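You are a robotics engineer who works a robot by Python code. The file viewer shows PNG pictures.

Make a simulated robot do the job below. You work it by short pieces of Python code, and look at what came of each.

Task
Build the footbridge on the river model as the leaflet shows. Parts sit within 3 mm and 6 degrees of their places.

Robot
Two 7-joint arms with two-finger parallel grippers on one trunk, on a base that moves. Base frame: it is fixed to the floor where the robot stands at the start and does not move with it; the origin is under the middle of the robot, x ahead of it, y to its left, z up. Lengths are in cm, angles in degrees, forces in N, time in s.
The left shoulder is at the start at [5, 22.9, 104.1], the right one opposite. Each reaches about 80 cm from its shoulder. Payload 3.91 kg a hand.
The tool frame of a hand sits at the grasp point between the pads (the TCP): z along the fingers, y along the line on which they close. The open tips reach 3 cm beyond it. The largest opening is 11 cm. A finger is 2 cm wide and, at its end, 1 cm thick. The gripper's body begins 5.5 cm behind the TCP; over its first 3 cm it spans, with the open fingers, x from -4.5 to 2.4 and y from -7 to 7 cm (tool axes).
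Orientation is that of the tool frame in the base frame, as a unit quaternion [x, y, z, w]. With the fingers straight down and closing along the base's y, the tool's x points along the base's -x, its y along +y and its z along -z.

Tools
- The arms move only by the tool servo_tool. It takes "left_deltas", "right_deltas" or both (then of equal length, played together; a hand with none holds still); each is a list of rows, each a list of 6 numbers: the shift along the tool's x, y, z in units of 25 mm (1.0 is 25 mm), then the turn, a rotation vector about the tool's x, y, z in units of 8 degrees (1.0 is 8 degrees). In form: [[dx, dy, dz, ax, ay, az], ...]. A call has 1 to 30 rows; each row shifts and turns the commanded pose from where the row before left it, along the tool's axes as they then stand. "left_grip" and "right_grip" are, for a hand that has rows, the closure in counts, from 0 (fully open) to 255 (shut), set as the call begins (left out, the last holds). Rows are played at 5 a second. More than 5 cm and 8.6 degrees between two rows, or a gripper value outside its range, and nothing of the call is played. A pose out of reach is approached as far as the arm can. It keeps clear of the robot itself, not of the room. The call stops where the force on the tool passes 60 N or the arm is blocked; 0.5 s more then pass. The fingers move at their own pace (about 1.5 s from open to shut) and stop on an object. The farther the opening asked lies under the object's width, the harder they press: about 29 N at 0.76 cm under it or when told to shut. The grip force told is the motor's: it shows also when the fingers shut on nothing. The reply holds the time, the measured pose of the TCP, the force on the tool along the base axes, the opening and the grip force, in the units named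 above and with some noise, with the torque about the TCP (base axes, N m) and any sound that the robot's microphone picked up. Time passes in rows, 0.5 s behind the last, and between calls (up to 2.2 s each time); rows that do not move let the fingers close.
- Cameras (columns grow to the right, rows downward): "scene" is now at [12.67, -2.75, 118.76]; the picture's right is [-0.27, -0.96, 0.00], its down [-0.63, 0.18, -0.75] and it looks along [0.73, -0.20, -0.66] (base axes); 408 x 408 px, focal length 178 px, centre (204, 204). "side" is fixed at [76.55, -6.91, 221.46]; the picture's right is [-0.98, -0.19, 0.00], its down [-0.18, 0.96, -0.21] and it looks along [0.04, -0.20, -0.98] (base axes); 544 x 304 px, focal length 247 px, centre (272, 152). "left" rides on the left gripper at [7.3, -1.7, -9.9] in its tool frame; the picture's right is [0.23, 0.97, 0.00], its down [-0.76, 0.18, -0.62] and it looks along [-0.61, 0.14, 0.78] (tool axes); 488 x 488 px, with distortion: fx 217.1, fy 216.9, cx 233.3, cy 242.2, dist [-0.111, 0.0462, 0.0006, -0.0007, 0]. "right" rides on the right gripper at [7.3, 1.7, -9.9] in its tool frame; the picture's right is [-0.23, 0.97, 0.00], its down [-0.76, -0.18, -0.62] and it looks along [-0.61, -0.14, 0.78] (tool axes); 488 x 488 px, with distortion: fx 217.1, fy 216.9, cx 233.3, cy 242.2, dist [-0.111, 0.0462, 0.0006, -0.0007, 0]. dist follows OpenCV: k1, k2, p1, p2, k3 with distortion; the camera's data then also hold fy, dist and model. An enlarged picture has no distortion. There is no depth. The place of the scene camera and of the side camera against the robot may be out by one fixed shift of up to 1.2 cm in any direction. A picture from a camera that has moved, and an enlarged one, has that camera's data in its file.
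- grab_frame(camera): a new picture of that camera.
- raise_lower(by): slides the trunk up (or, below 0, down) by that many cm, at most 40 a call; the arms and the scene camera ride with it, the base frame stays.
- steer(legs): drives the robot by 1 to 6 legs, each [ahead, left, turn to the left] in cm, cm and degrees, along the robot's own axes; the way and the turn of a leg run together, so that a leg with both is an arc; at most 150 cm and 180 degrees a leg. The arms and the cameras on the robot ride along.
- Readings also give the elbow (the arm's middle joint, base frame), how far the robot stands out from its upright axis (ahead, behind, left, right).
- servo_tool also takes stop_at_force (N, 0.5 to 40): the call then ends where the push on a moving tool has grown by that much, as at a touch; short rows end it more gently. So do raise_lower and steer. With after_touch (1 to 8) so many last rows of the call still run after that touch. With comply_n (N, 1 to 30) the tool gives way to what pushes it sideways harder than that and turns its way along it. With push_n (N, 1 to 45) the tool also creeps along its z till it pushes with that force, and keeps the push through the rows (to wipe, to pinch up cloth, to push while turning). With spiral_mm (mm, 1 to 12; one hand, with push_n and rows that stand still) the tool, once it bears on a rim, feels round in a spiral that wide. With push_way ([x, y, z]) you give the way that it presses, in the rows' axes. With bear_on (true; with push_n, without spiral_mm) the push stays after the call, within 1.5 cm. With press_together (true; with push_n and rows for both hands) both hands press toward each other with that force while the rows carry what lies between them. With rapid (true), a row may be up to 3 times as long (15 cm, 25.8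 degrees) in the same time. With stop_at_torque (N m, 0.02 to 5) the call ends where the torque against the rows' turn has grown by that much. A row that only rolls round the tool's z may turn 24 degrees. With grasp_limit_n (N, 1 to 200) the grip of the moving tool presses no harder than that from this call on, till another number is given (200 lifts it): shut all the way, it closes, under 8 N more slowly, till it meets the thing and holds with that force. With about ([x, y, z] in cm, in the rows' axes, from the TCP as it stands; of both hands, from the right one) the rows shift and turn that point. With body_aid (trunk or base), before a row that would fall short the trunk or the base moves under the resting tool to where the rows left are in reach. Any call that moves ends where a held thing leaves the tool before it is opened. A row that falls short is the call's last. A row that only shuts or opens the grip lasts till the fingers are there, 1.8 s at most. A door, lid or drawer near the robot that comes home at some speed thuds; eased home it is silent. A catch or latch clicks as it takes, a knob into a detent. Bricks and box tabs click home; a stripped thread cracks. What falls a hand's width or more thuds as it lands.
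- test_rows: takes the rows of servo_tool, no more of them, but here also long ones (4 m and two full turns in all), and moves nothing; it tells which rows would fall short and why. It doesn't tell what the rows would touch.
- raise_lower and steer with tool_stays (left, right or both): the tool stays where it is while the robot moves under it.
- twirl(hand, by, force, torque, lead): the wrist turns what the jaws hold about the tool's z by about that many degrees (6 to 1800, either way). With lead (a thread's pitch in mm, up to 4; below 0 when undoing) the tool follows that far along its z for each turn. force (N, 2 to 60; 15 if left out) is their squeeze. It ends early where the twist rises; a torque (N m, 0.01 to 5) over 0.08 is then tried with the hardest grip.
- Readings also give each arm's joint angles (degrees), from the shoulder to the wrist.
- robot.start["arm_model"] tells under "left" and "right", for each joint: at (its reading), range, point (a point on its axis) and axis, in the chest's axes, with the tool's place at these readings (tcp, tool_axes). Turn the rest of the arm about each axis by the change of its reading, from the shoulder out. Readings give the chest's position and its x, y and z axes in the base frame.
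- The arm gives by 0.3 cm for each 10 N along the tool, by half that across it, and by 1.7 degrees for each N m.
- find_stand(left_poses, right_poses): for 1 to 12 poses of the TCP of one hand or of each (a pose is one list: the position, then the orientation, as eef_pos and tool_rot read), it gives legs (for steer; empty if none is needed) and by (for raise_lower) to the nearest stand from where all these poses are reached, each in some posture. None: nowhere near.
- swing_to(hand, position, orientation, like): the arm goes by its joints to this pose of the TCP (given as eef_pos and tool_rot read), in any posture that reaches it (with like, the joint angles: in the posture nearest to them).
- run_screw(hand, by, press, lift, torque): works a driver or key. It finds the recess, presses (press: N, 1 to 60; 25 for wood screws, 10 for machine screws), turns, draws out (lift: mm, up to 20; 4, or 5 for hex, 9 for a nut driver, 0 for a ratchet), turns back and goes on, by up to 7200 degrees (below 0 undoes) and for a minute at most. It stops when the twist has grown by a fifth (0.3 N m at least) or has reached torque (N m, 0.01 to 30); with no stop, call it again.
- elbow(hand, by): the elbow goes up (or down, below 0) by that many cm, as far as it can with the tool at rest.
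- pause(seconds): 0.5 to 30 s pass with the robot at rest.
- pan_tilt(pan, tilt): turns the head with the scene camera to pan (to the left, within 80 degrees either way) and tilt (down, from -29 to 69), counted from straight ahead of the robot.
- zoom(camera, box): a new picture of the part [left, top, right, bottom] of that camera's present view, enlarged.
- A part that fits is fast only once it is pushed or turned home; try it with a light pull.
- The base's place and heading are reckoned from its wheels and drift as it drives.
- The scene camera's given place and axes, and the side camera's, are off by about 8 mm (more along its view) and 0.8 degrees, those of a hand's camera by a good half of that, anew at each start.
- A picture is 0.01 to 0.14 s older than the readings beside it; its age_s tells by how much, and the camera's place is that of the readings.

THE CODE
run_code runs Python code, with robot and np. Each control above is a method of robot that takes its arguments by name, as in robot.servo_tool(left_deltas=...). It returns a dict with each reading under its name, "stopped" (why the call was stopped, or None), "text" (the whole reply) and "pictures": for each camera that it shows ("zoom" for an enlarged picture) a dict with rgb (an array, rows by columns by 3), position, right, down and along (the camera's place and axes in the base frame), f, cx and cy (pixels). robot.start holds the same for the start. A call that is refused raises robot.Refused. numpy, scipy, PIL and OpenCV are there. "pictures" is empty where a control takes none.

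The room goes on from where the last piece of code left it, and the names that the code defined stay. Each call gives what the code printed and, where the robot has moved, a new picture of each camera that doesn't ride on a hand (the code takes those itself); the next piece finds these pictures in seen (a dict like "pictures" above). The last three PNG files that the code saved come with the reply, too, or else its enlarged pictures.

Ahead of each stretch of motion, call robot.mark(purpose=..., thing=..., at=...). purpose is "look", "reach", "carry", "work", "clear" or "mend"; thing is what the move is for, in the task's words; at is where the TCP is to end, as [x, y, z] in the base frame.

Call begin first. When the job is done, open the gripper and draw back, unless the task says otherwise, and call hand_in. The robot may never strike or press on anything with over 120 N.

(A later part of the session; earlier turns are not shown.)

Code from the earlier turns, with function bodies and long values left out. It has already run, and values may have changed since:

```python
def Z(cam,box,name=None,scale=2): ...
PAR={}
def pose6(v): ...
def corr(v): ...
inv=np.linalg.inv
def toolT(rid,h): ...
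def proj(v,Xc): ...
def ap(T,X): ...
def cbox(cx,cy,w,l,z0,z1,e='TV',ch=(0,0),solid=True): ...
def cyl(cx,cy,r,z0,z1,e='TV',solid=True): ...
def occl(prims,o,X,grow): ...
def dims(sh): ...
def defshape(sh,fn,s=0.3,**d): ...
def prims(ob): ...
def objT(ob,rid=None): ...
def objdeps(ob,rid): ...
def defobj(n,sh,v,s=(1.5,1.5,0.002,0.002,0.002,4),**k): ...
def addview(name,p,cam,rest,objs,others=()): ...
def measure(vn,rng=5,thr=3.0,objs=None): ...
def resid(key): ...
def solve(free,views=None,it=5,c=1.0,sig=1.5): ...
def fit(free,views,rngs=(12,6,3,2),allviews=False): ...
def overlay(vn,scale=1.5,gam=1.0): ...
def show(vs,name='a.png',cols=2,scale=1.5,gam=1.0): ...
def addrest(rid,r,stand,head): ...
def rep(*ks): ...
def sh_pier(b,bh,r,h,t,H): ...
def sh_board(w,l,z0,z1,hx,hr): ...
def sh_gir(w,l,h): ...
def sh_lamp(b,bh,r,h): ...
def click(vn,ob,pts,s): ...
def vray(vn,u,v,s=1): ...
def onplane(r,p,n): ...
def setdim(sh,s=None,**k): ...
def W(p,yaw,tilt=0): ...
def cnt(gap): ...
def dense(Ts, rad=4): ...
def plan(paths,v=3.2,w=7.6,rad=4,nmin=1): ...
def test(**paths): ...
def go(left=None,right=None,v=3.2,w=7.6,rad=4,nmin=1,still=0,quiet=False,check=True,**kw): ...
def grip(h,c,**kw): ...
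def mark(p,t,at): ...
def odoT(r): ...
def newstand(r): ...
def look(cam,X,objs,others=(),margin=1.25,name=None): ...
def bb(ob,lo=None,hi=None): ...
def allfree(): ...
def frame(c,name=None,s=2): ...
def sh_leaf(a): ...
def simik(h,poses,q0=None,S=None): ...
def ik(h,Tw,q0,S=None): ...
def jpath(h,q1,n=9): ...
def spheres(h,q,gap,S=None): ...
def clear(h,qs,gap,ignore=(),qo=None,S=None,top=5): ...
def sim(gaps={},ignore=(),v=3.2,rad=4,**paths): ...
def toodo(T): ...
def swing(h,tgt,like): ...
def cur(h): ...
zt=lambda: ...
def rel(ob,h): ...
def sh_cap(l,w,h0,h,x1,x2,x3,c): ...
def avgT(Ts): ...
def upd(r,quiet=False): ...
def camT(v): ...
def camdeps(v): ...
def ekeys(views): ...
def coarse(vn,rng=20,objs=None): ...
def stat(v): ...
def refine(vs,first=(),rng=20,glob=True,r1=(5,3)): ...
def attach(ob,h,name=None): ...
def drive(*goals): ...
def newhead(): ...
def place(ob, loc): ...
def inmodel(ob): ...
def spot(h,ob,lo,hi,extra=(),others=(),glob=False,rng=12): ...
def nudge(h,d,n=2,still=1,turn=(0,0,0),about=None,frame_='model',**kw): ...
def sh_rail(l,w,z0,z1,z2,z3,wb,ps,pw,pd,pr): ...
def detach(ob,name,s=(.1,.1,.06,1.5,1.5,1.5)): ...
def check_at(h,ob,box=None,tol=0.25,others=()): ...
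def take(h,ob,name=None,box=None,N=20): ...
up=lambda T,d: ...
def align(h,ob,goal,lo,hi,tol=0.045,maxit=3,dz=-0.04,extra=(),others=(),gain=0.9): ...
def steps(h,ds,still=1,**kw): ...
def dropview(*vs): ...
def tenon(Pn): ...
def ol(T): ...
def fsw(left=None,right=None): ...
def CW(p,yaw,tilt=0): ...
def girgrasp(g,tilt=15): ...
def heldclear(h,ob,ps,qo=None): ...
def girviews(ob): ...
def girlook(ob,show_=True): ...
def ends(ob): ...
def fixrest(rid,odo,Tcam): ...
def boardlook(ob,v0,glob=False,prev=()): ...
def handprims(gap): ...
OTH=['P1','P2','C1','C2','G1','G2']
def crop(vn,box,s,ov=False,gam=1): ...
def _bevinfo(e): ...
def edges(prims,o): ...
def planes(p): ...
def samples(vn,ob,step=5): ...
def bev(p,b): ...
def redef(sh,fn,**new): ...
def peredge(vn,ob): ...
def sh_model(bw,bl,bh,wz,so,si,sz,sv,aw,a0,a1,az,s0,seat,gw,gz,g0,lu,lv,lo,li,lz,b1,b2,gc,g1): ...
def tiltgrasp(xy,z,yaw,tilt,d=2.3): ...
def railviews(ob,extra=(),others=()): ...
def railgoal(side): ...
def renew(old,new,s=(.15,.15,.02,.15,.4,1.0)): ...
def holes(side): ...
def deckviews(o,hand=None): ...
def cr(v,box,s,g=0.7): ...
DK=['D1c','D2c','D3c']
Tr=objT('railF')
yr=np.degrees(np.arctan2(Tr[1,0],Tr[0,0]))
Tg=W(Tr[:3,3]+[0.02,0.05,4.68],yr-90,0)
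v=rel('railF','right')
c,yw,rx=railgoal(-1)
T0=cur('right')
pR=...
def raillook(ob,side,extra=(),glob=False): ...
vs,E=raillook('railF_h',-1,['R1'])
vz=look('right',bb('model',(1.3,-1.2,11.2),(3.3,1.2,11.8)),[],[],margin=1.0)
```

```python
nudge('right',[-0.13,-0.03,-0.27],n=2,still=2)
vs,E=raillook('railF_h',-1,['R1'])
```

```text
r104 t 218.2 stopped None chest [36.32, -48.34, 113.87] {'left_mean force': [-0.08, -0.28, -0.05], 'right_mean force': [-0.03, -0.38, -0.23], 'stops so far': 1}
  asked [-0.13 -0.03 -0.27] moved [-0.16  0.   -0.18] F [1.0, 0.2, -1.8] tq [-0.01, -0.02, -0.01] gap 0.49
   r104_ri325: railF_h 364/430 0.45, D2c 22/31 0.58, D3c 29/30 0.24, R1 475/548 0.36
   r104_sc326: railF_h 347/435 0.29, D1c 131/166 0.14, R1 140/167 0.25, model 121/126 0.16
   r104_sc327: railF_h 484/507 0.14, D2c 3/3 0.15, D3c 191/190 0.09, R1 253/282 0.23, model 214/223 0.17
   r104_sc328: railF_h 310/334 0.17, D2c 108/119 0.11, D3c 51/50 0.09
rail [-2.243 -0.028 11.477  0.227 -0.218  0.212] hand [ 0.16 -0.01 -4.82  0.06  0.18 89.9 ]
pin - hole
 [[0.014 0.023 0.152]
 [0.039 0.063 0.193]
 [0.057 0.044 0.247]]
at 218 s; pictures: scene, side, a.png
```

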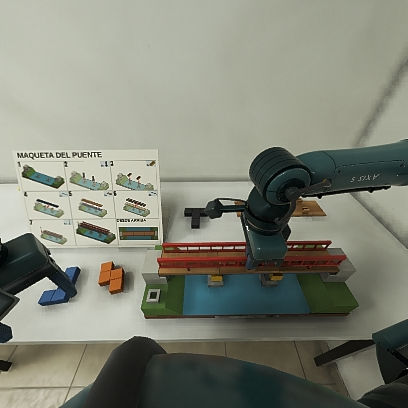

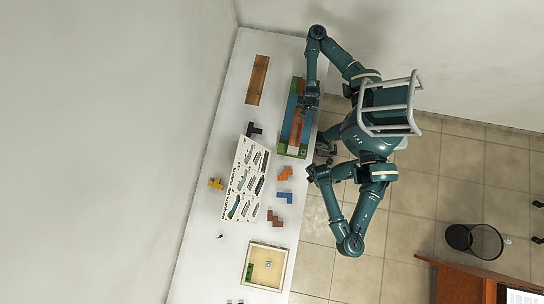

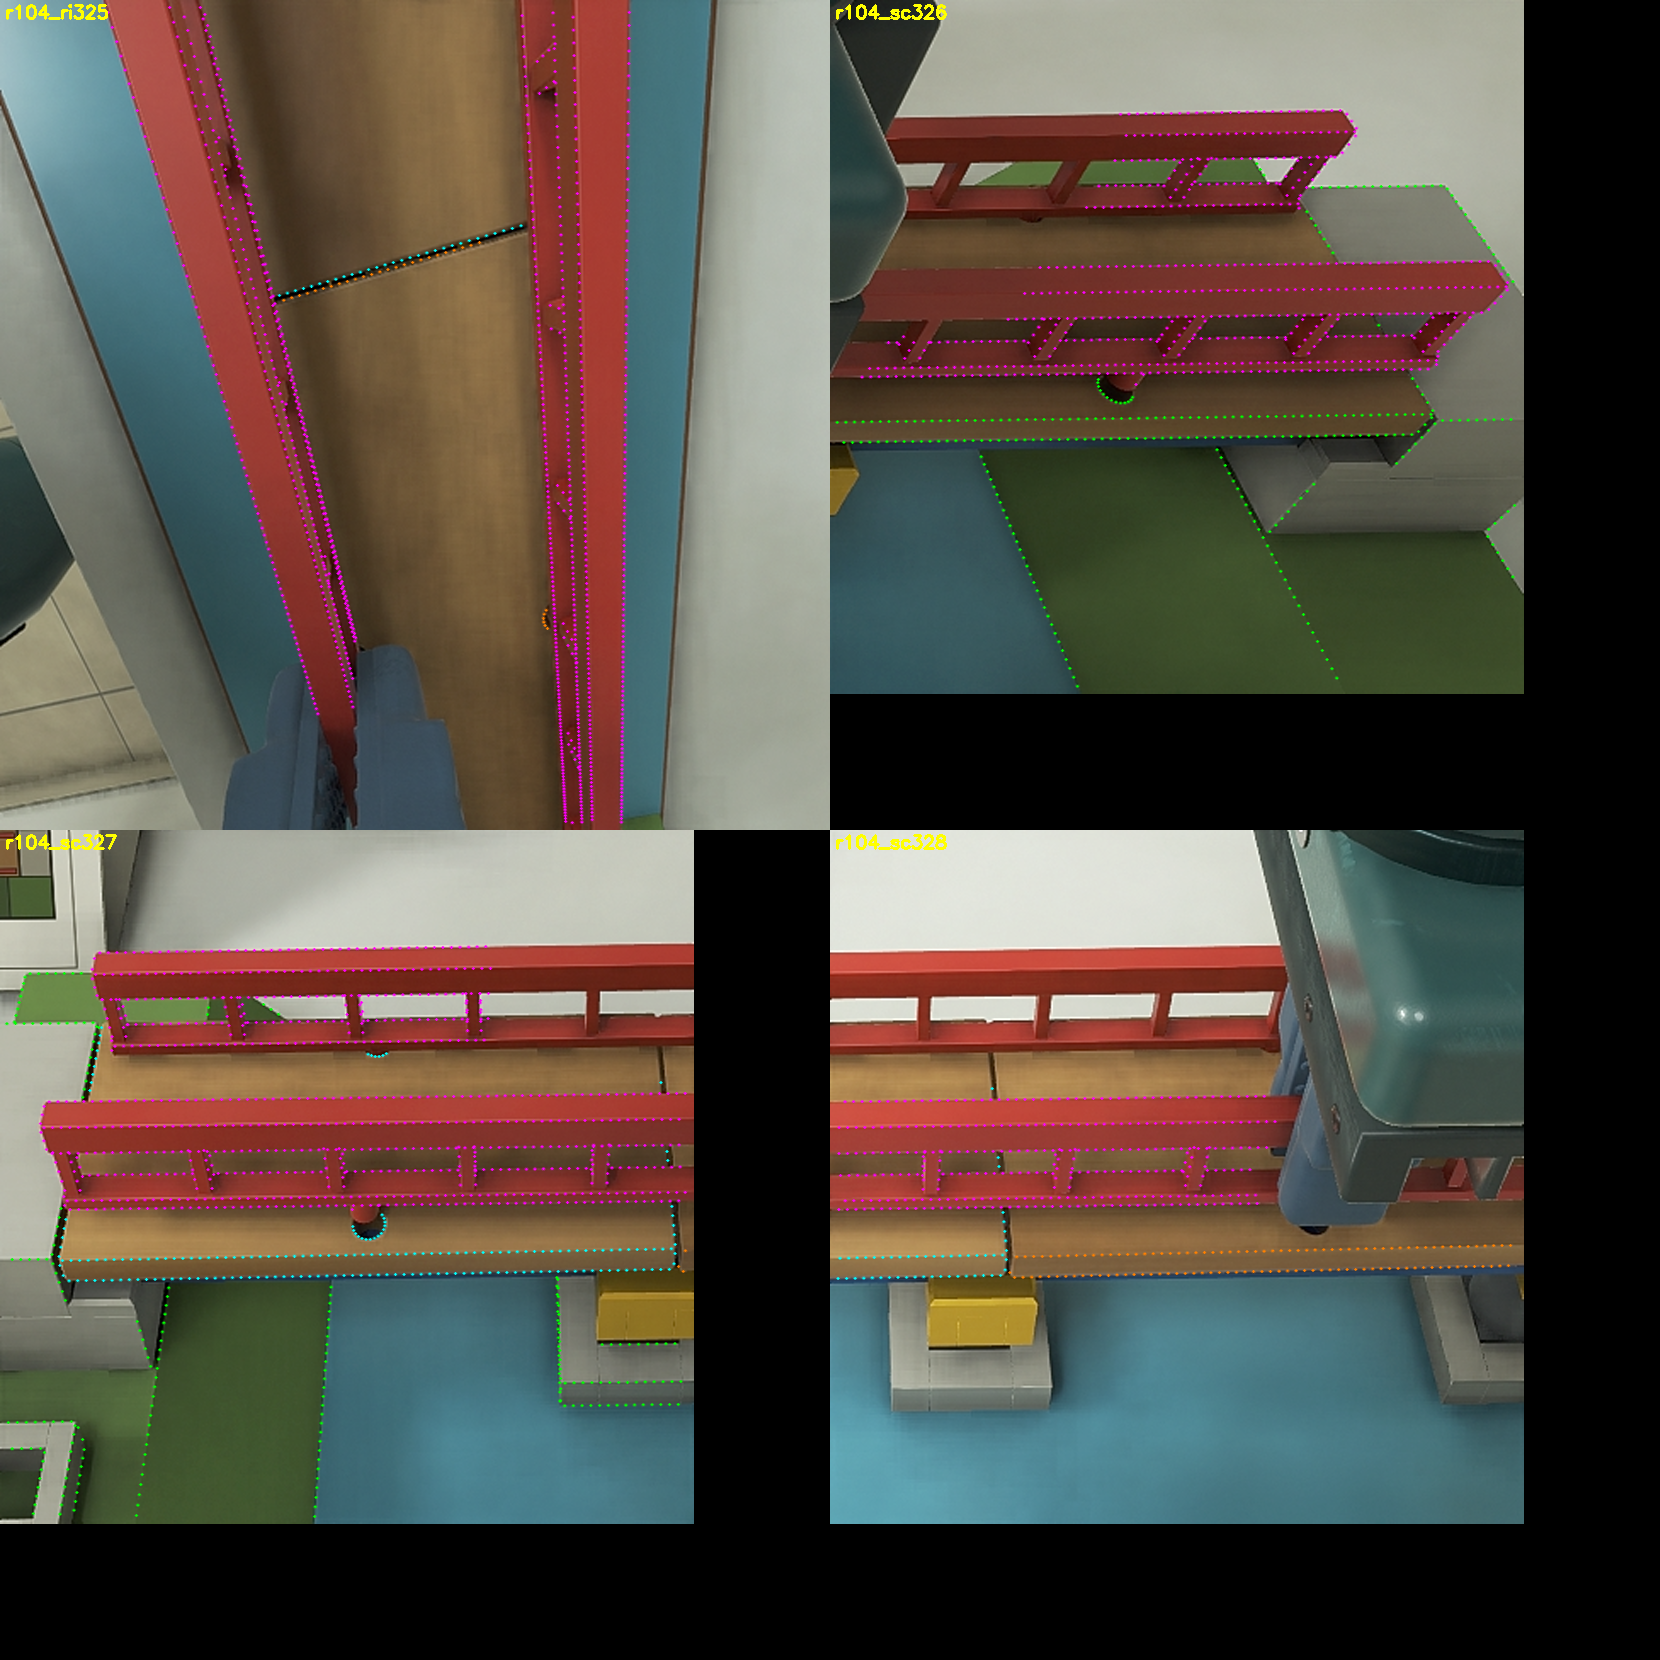

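```python
steps('right',[[-0.01,-0.025,-0.08],[0,-0.015,-0.1],[0,0,-0.1],[0,0,-0.12],[0,0,-0.15]],still=1,stop_at_force=3)
vs,E=raillook('railF_h',-1,['R1'])
```

```text
r105 t 219.6 stopped None chest [36.33, -48.34, 113.87] {'stops so far': 1}
  asked [-0.01 -0.04 -0.55] moved [-0.04 -0.07 -0.44] F [0.5, 0.0, -0.4] tq [-0.02, 0.01, 0.0] gap 0.49
   r105_ri329: railF_h 391/431 0.27, D2c 28/35 0.39, D3c 30/31 0.36, R1 472/527 0.36
   r105_sc330: railF_h 330/419 0.32, D1c 158/160 0.26, R1 145/168 0.26, model 121/125 0.20
   r105_sc331: railF_h 473/498 0.16, D2c 3/4 0.10, D3c 168/184 0.13, R1 255/283 0.24, model 229/233 0.17
   r105_sc332: railF_h 315/328 0.17, D2c 105/105 0.18, D3c 47/48 0.21
rail [-2.284 -0.089 10.928  0.31  -0.502  0.275] hand [ 0.16  0.   -4.86  0.16 -0.01 89.94]
pin - hole
 [[-0.012 -0.038 -0.416]
 [-0.002  0.002 -0.356]
 [ 0.001 -0.017 -0.283]]
at 220 s; pictures: scene, side, a.png
```

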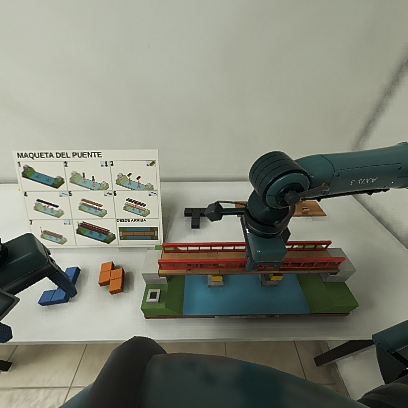

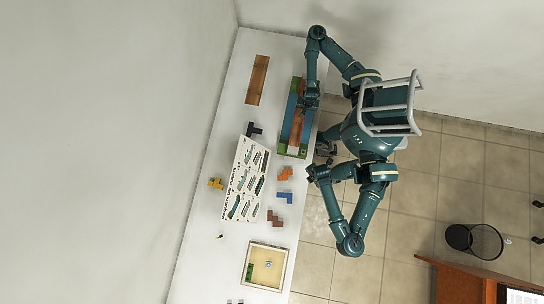

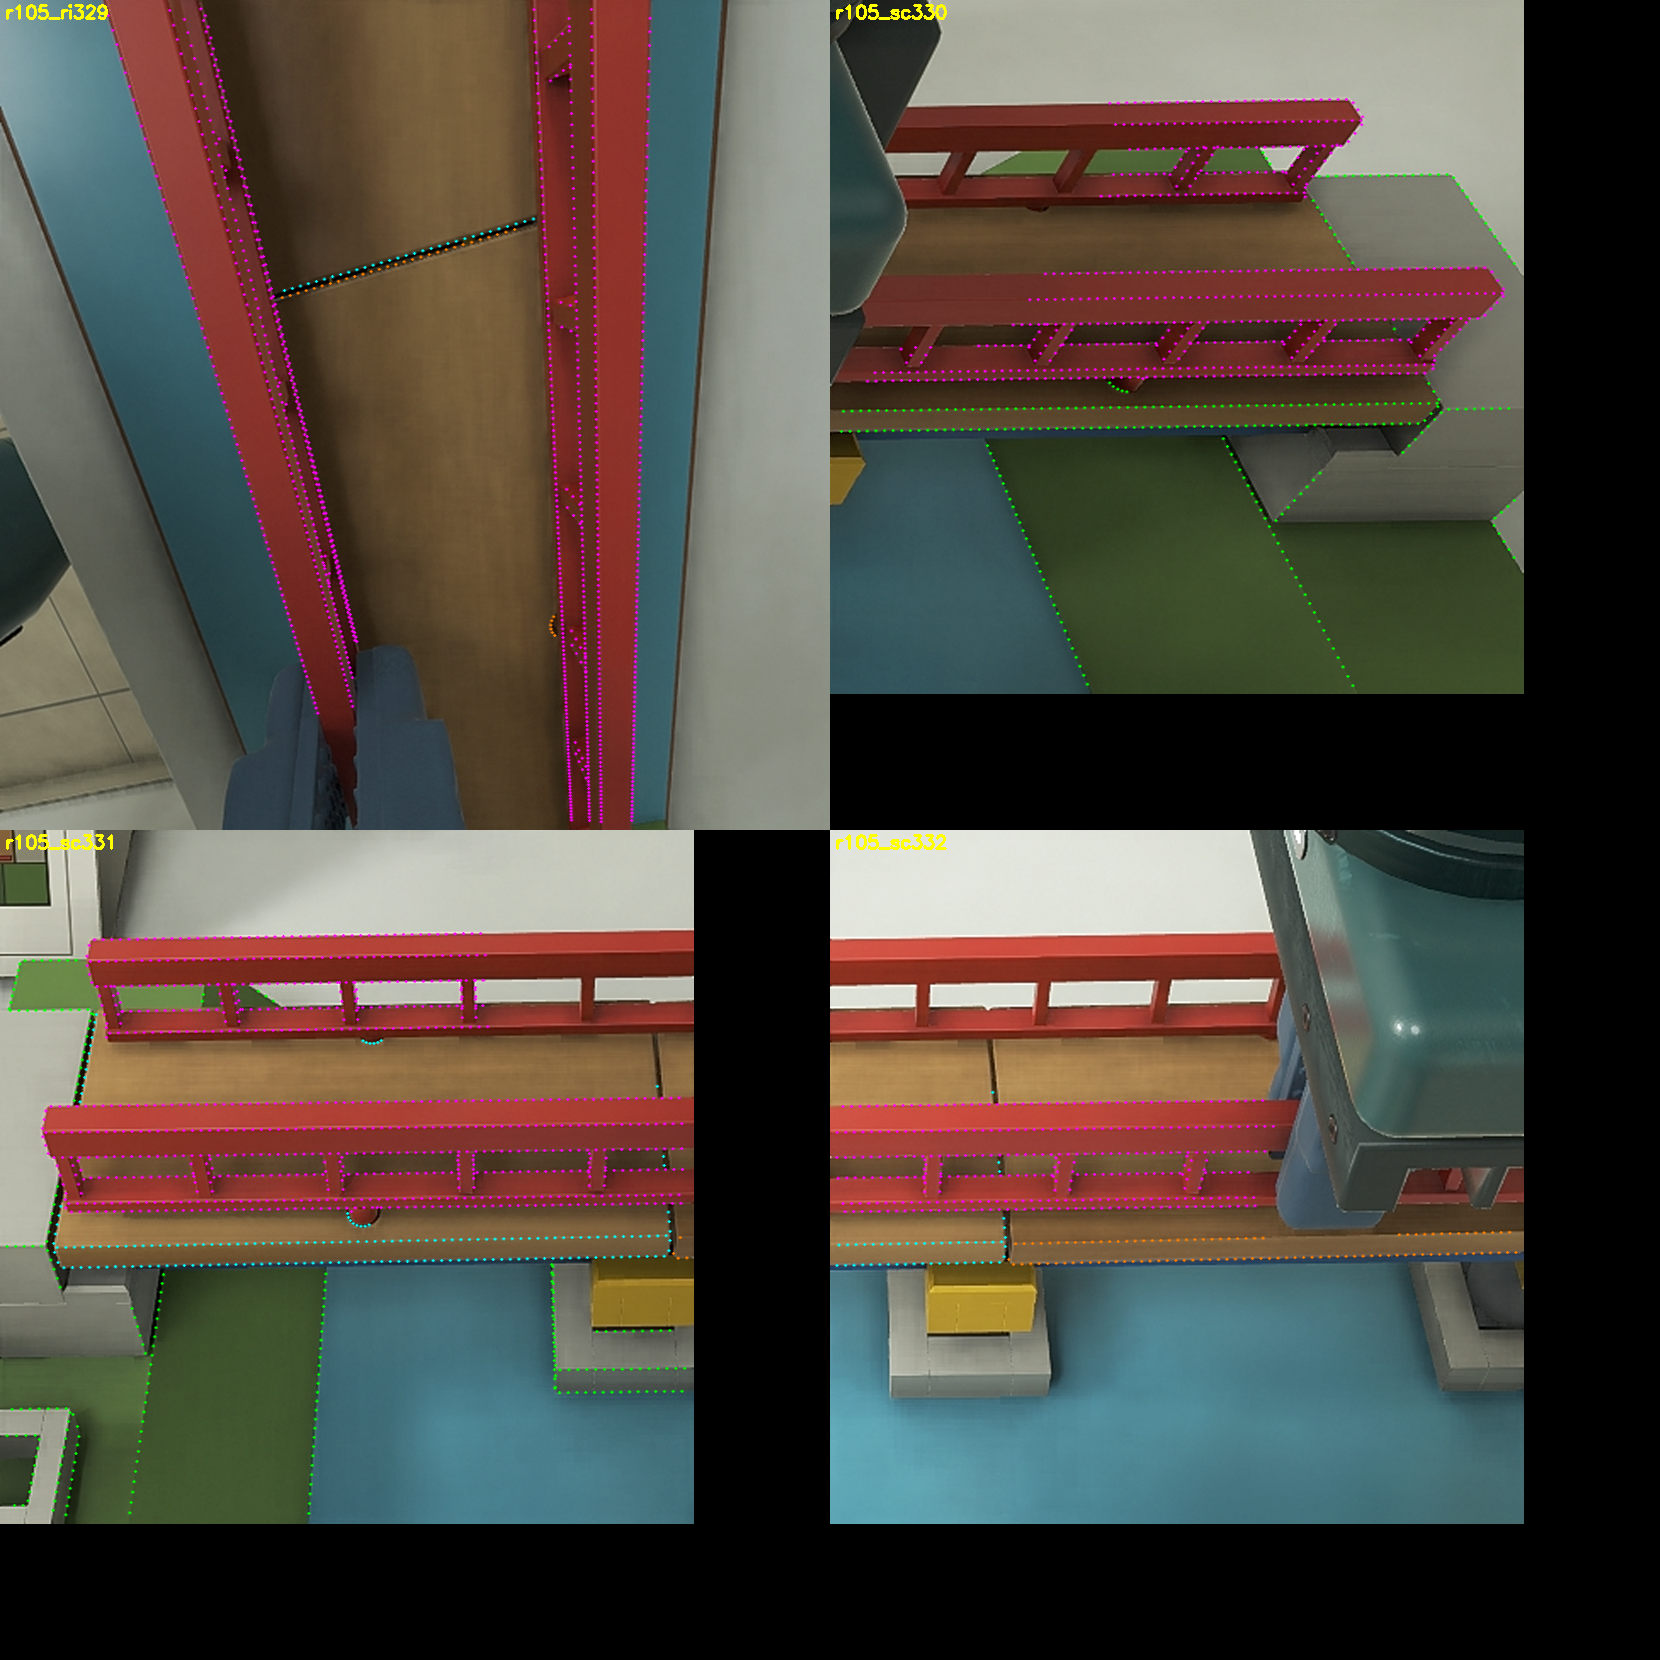

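```python
steps('right',[[0,0,-0.17],[0,0,-0.17],[0,0,-0.15],[0,0,-0.12],[0,0,-0.1],[0,0,-0.09],[0,0,-0.08],[0,0,-0.08]],still=1,stop_at_force=5)
vs,E=raillook('railF_h',-1,['R1']);print(ap(inv(objT('model')),cur('right')[:3,3]))
```

```text
r106 t 221.5 stopped stopped in row 7 (right hand): the force on the tool changed by as much as was asked; the commanded pose now lies on the row's line, as far along as the tool got chest [36.32, -48.34, 113.86] {'stops so far': 1}
  asked [ 0.    0.   -0.96] moved [-0.12 -0.02 -0.58] F [-0.1, 0.7, 0.0] tq [0.03, -0.01, -0.04] gap 0.49
   r106_ri333: railF_h 290/339 0.25, D2c 20/29 0.66, D3c 33/33 0.40, R1 385/507 0.48
   r106_sc334: railF_h 282/344 0.29, D1c 156/159 0.23, R1 151/184 0.60, model 81/120 0.22
   r106_sc335: railF_h 403/422 0.12, D2c 3/4 0.72, D3c 162/176 0.36, R1 253/283 0.22, model 199/246 0.35
   r106_sc336: railF_h 271/277 0.12, D2c 60/74 0.64, D3c 44/45 0.31
rail [-2.29  -0.099 10.286 -0.127 -0.565  0.198] hand [ 0.15  0.01 -4.87  0.06 -0.19 89.91]
pin - hole
 [[-0.036 -0.048 -0.956]
 [-0.008 -0.008 -0.998]
 [ 0.013 -0.027 -1.026]]
[-2.3348  0.0651 15.1504]
at 222 s; pictures: scene, side, a.png
```

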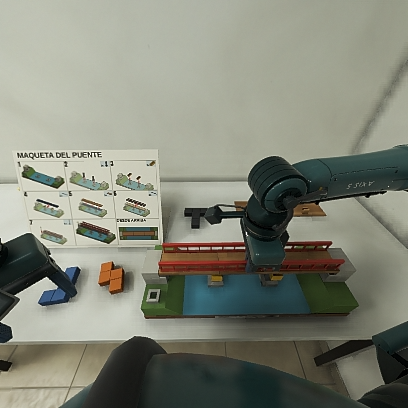

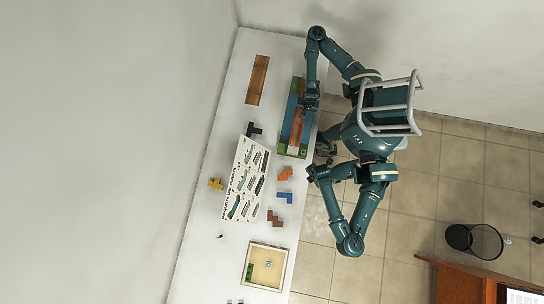

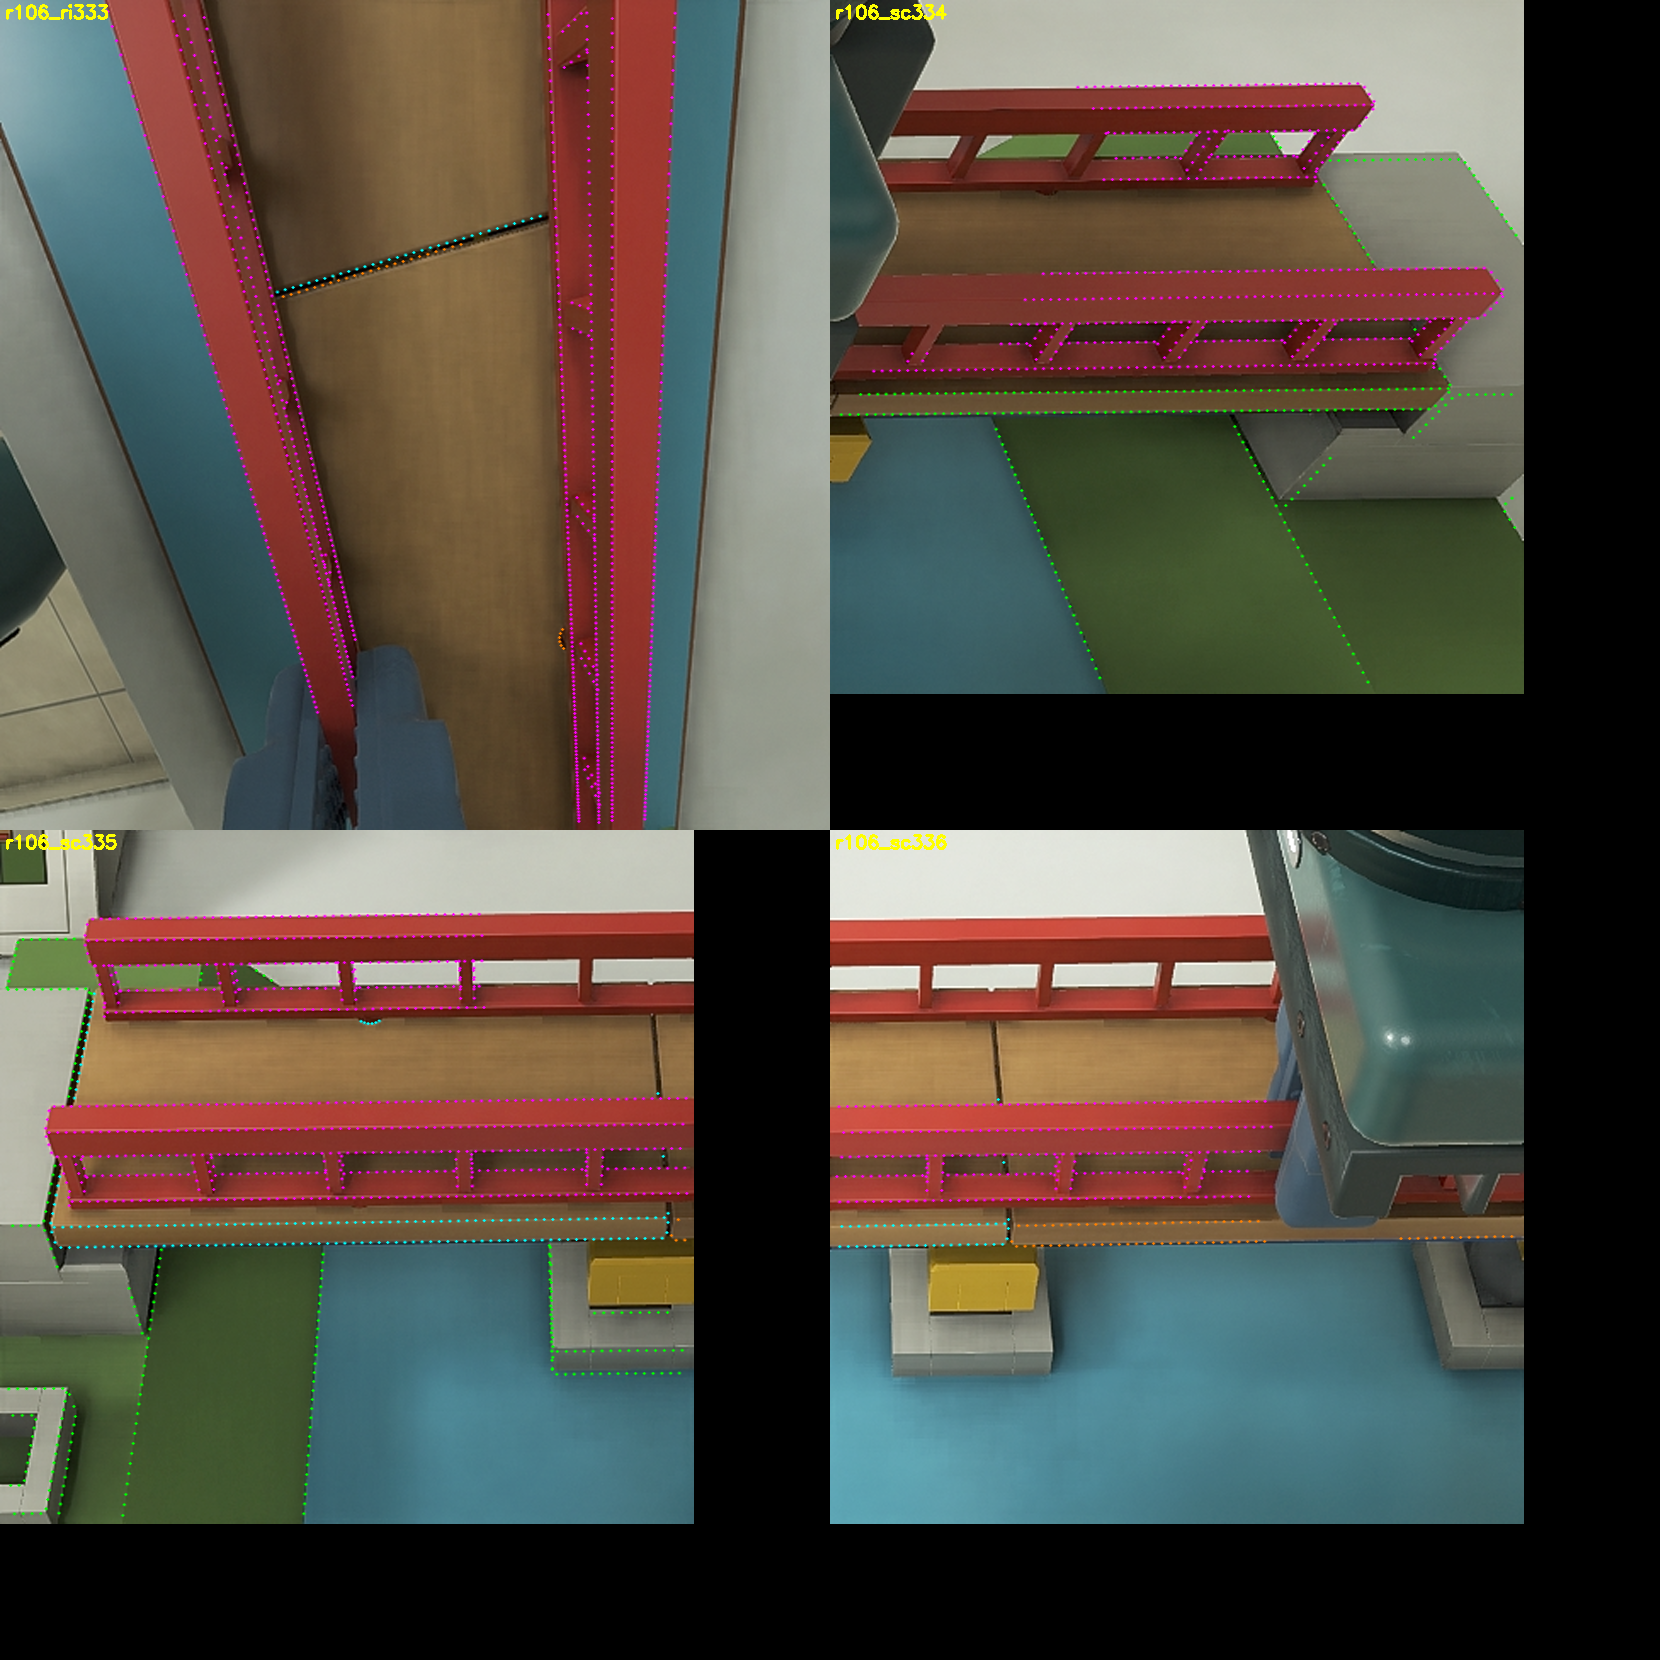

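```python
dropview(*vs)
for d in ('D1','D2','D3'): renew(d+'c',d+'d',s=(.3,.2,.02,.15,.4,1.0))
renew('R1','R1d',s=(.3,.2,.02,.1,2,1.0))
DK=['D1d','D2d','D3d']
vs=refine(deckviews(['railF_h','R1d']+DK),DK+['R1d'],rng=10,glob=False)
for d in DK+['R1d','railF_h']:print(d,inmodel(d))
print(PAR['railF_h']);show(vs,'a.png',2,1.9,.85)
```

```text
r106_sc337: railF_h 167/209 0.22, R1d 109/113 0.19, D1d 88/89 0.16, model 148/170 0.13
   r106_sc338: railF_h 172/210 0.25, R1d 124/134 0.18, D1d 103/103 0.17, D2d 19/19 0.13, model 143/154 0.12
   r106_sc339: railF_h 329/337 0.12, R1d 70/81 0.24, D2d 60/60 0.13, D3d 75/77 0.19, model 102/102 0.19
   r106_sc340: railF_h 211/221 0.13, R1d 183/206 0.20, D3d 93/102 0.26, model 326/351 0.16
D1d [ -0.088 -13.387   9.744   0.023   0.311  -0.077]
D2d [-0.1   -0.087  9.746  0.117  0.455  0.135]
D3d [-0.106 13.274  9.746  0.045  0.275  0.173]
R1d [ 2.299 -0.117 10.295  0.05  -0.363  0.036]
railF_h [-2.426 -0.108 10.332 -0.057 -0.502  0.017]
[ 0.1486  0.0123 -4.865   0.0551 -0.1917 89.9106]
at 222 s; pictures: a.png
```

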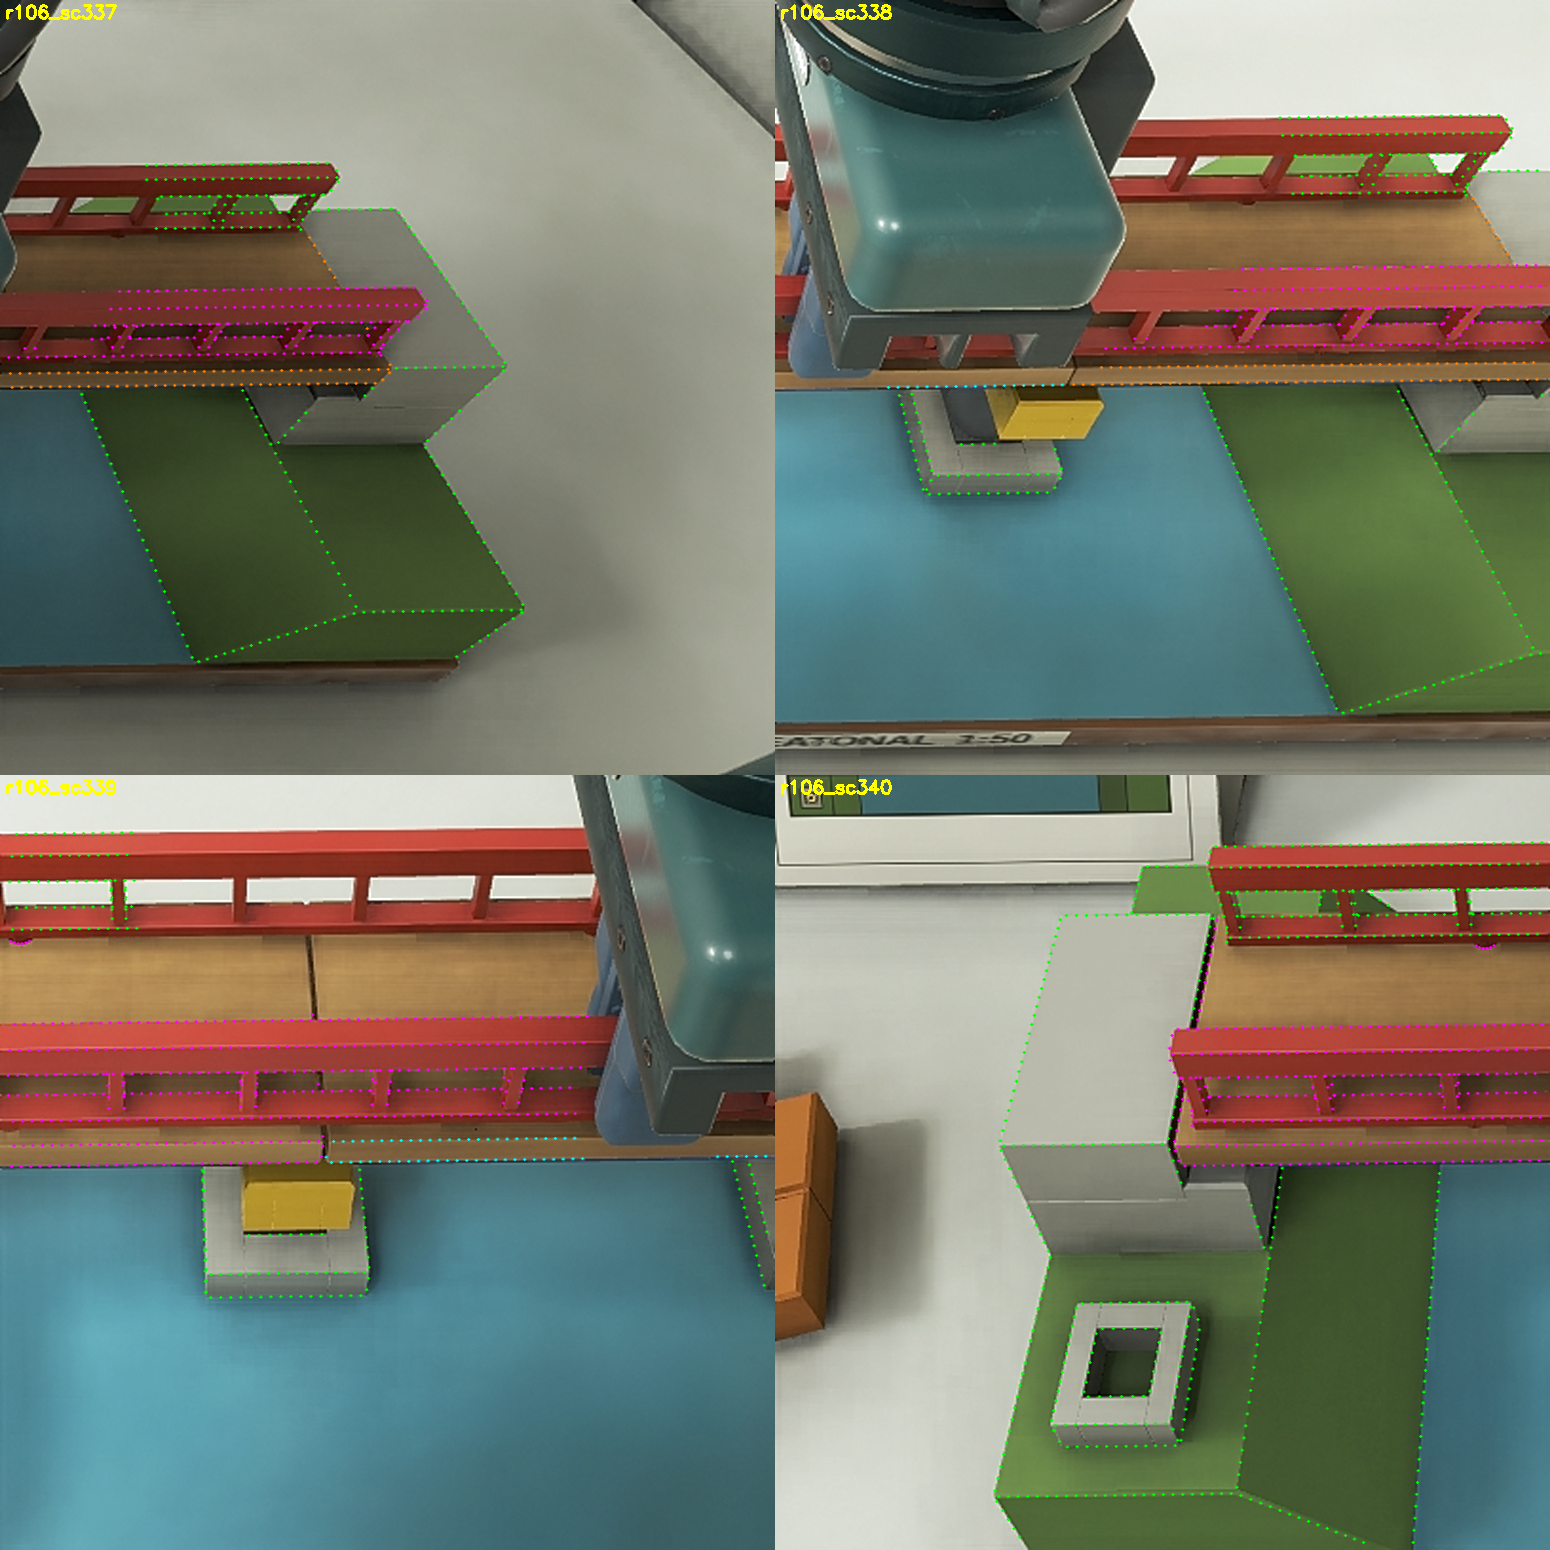

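```python
nudge('right',[0.08,0.07,0.0],n=1,still=1,stop_at_force=4)
for d in ('D1','D2','D3'): renew(d+'d',d+'e',s=(.3,.2,.02,.15,.4,1.0))
renew('R1d','R1e',s=(.3,.2,.02,.1,2,1.0))
DK=['D1e','D2e','D3e']
vs=refine(deckviews(['railF_h','R1e']+DK),DK+['R1e'],rng=10,glob=False)
for d in DK+['R1e','railF_h']:print(d,inmodel(d))
show(vs,'a.png',2,1.5,.85)
```

```text
r107 t 222.1 stopped None chest [36.31, -48.34, 113.87] {'stops so far': 1}
  asked [0.08 0.07 0.  ] moved [0.14 0.   0.02] F [-0.3, 0.5, -0.2] tq [0.01, 0.08, -0.03] gap 0.49
   r107_sc341: railF_h 172/210 0.24, R1e 105/114 0.18, D1e 92/95 0.15, model 149/171 0.14
   r107_sc342: railF_h 179/211 0.24, R1e 125/136 0.21, D1e 108/108 0.14, D2e 20/20 0.14, model 140/154 0.14
   r107_sc343: railF_h 327/335 0.14, R1e 69/80 0.29, D2e 62/65 0.15, D3e 64/78 0.25, model 104/104 0.17
   r107_sc344: railF_h 213/223 0.17, R1e 182/207 0.21, D3e 106/106 0.20, model 330/351 0.16
D1e [ -0.085 -13.386   9.745   0.008   0.425  -0.054]
D2e [-0.104 -0.149  9.746  0.116  0.526  0.131]
D3e [-0.101 13.275  9.745  0.045  0.111  0.124]
R1e [ 2.32  -0.119 10.294  0.054 -0.58   0.049]
railF_h [-2.32  -0.108 10.328 -0.054 -0.542  0.036]
at 222 s; pictures: scene, side, a.png
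```

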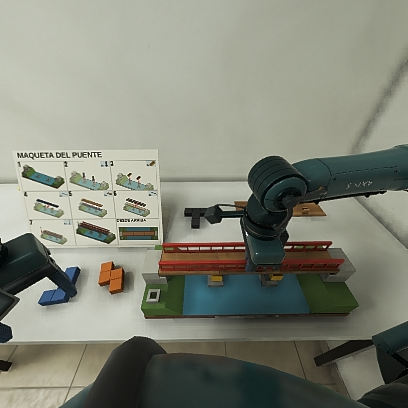

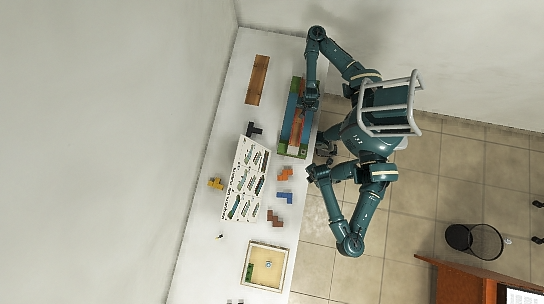

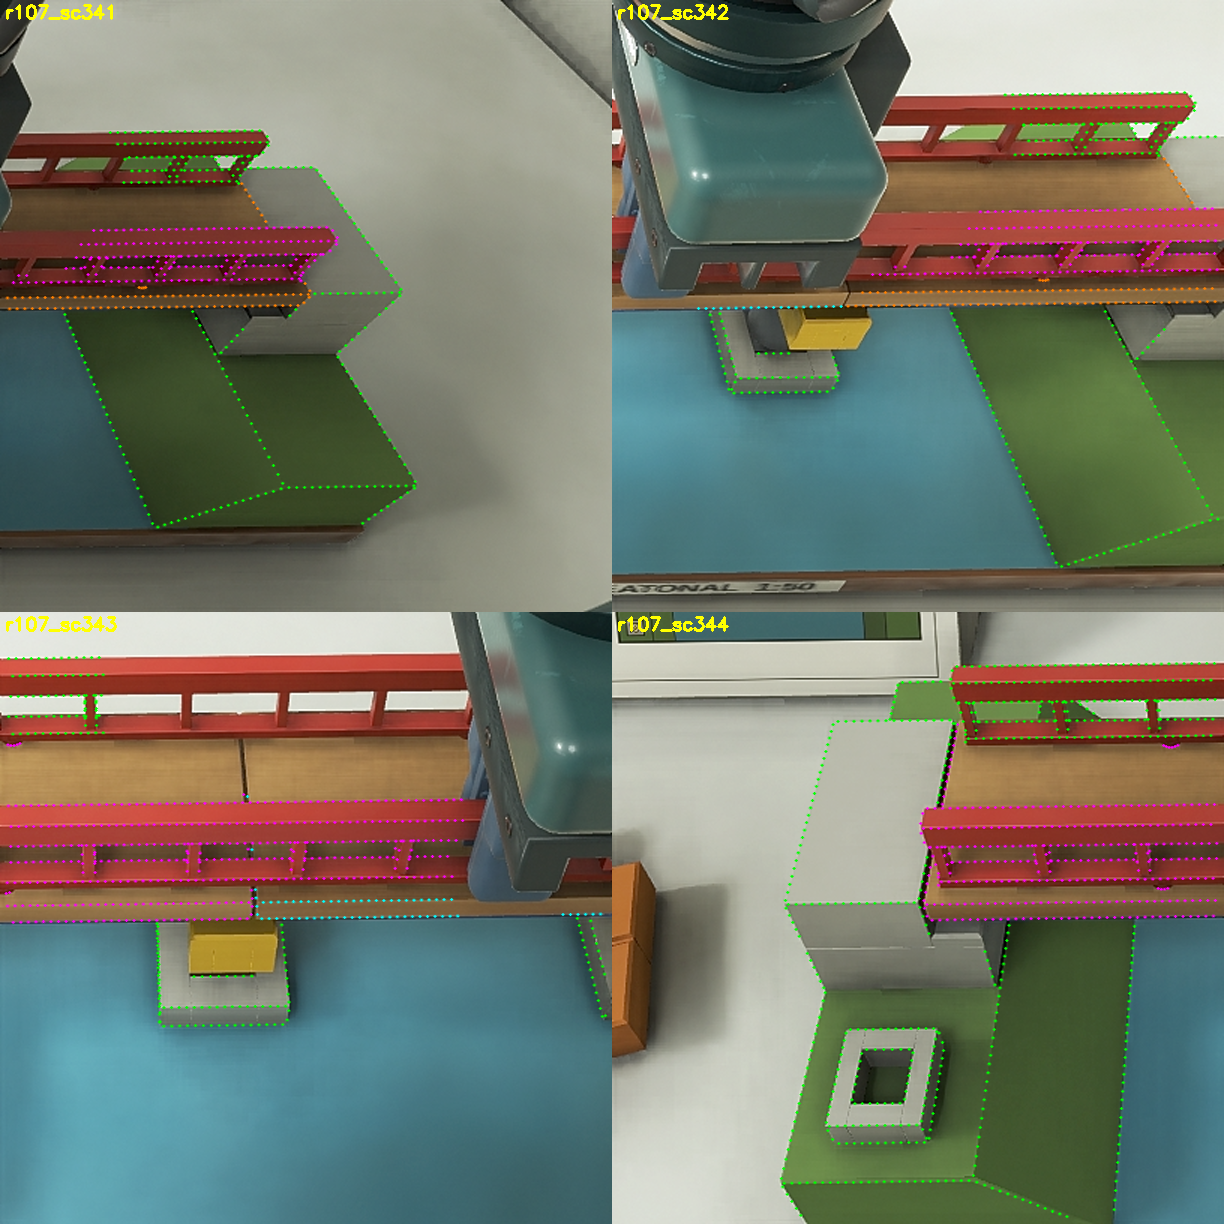

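```python
print([j['range'] for j in robot.start['arm_model']['left']['joints']] if 'joints' in robot.start['arm_model']['left'] else robot.start['arm_model']['left'])
print(dims('lamp'))
Z('scene',(15,195,165,250),'a.png',3)
```

```text
{'at': [122.49, -1.46, -81.73, 50.4, -67.62, 115.16, -120.69], 'range': [[-66.0, 170.0], [-23.0, 147.0], [-147.0, 147.0], [2.0, 144.0], [-164.0, 164.0], [-115.0, 115.0], [-172.0, 172.0]], 'point': [[5.0, 16.46, 0.0], [5.0, 22.9, 0.0], [12.84, 22.66, 4.99], [30.94, 20.13, 16.86], [36.8, 13.88, 21.63], [46.22, -2.0, 30.31], [46.22, -2.0, 24.81]], 'axis': [[0.0, -1.0, 0.0], [-0.5371, 0.0, 0.8435], [-0.8433, 0.0255, -0.5369], [0.5284, -0.1438, -0.8367], [-0.4616, 0.7785, -0.4253], [0.8601, 0.5102, 0.0004], [-0.0004, -0.0001, 1.0]], 'slides': [False, False, False, False, False, False, False], 'tcp': [46.23, -2.0, 11.31], 'tool_axes': [[-1.0, 0.0002, -0.0004], [0.0002, 1.0, 0.0001], [0.0004, 0.0001, -1.0]]}
{'b': np.float64(1.3995325825748235), 'bh': np.float64(2.3433021033026793), 'r': np.float64(0.2484120919517896), 'h': np.float64(10.4)}
at 222 s; pictures: a.png
```

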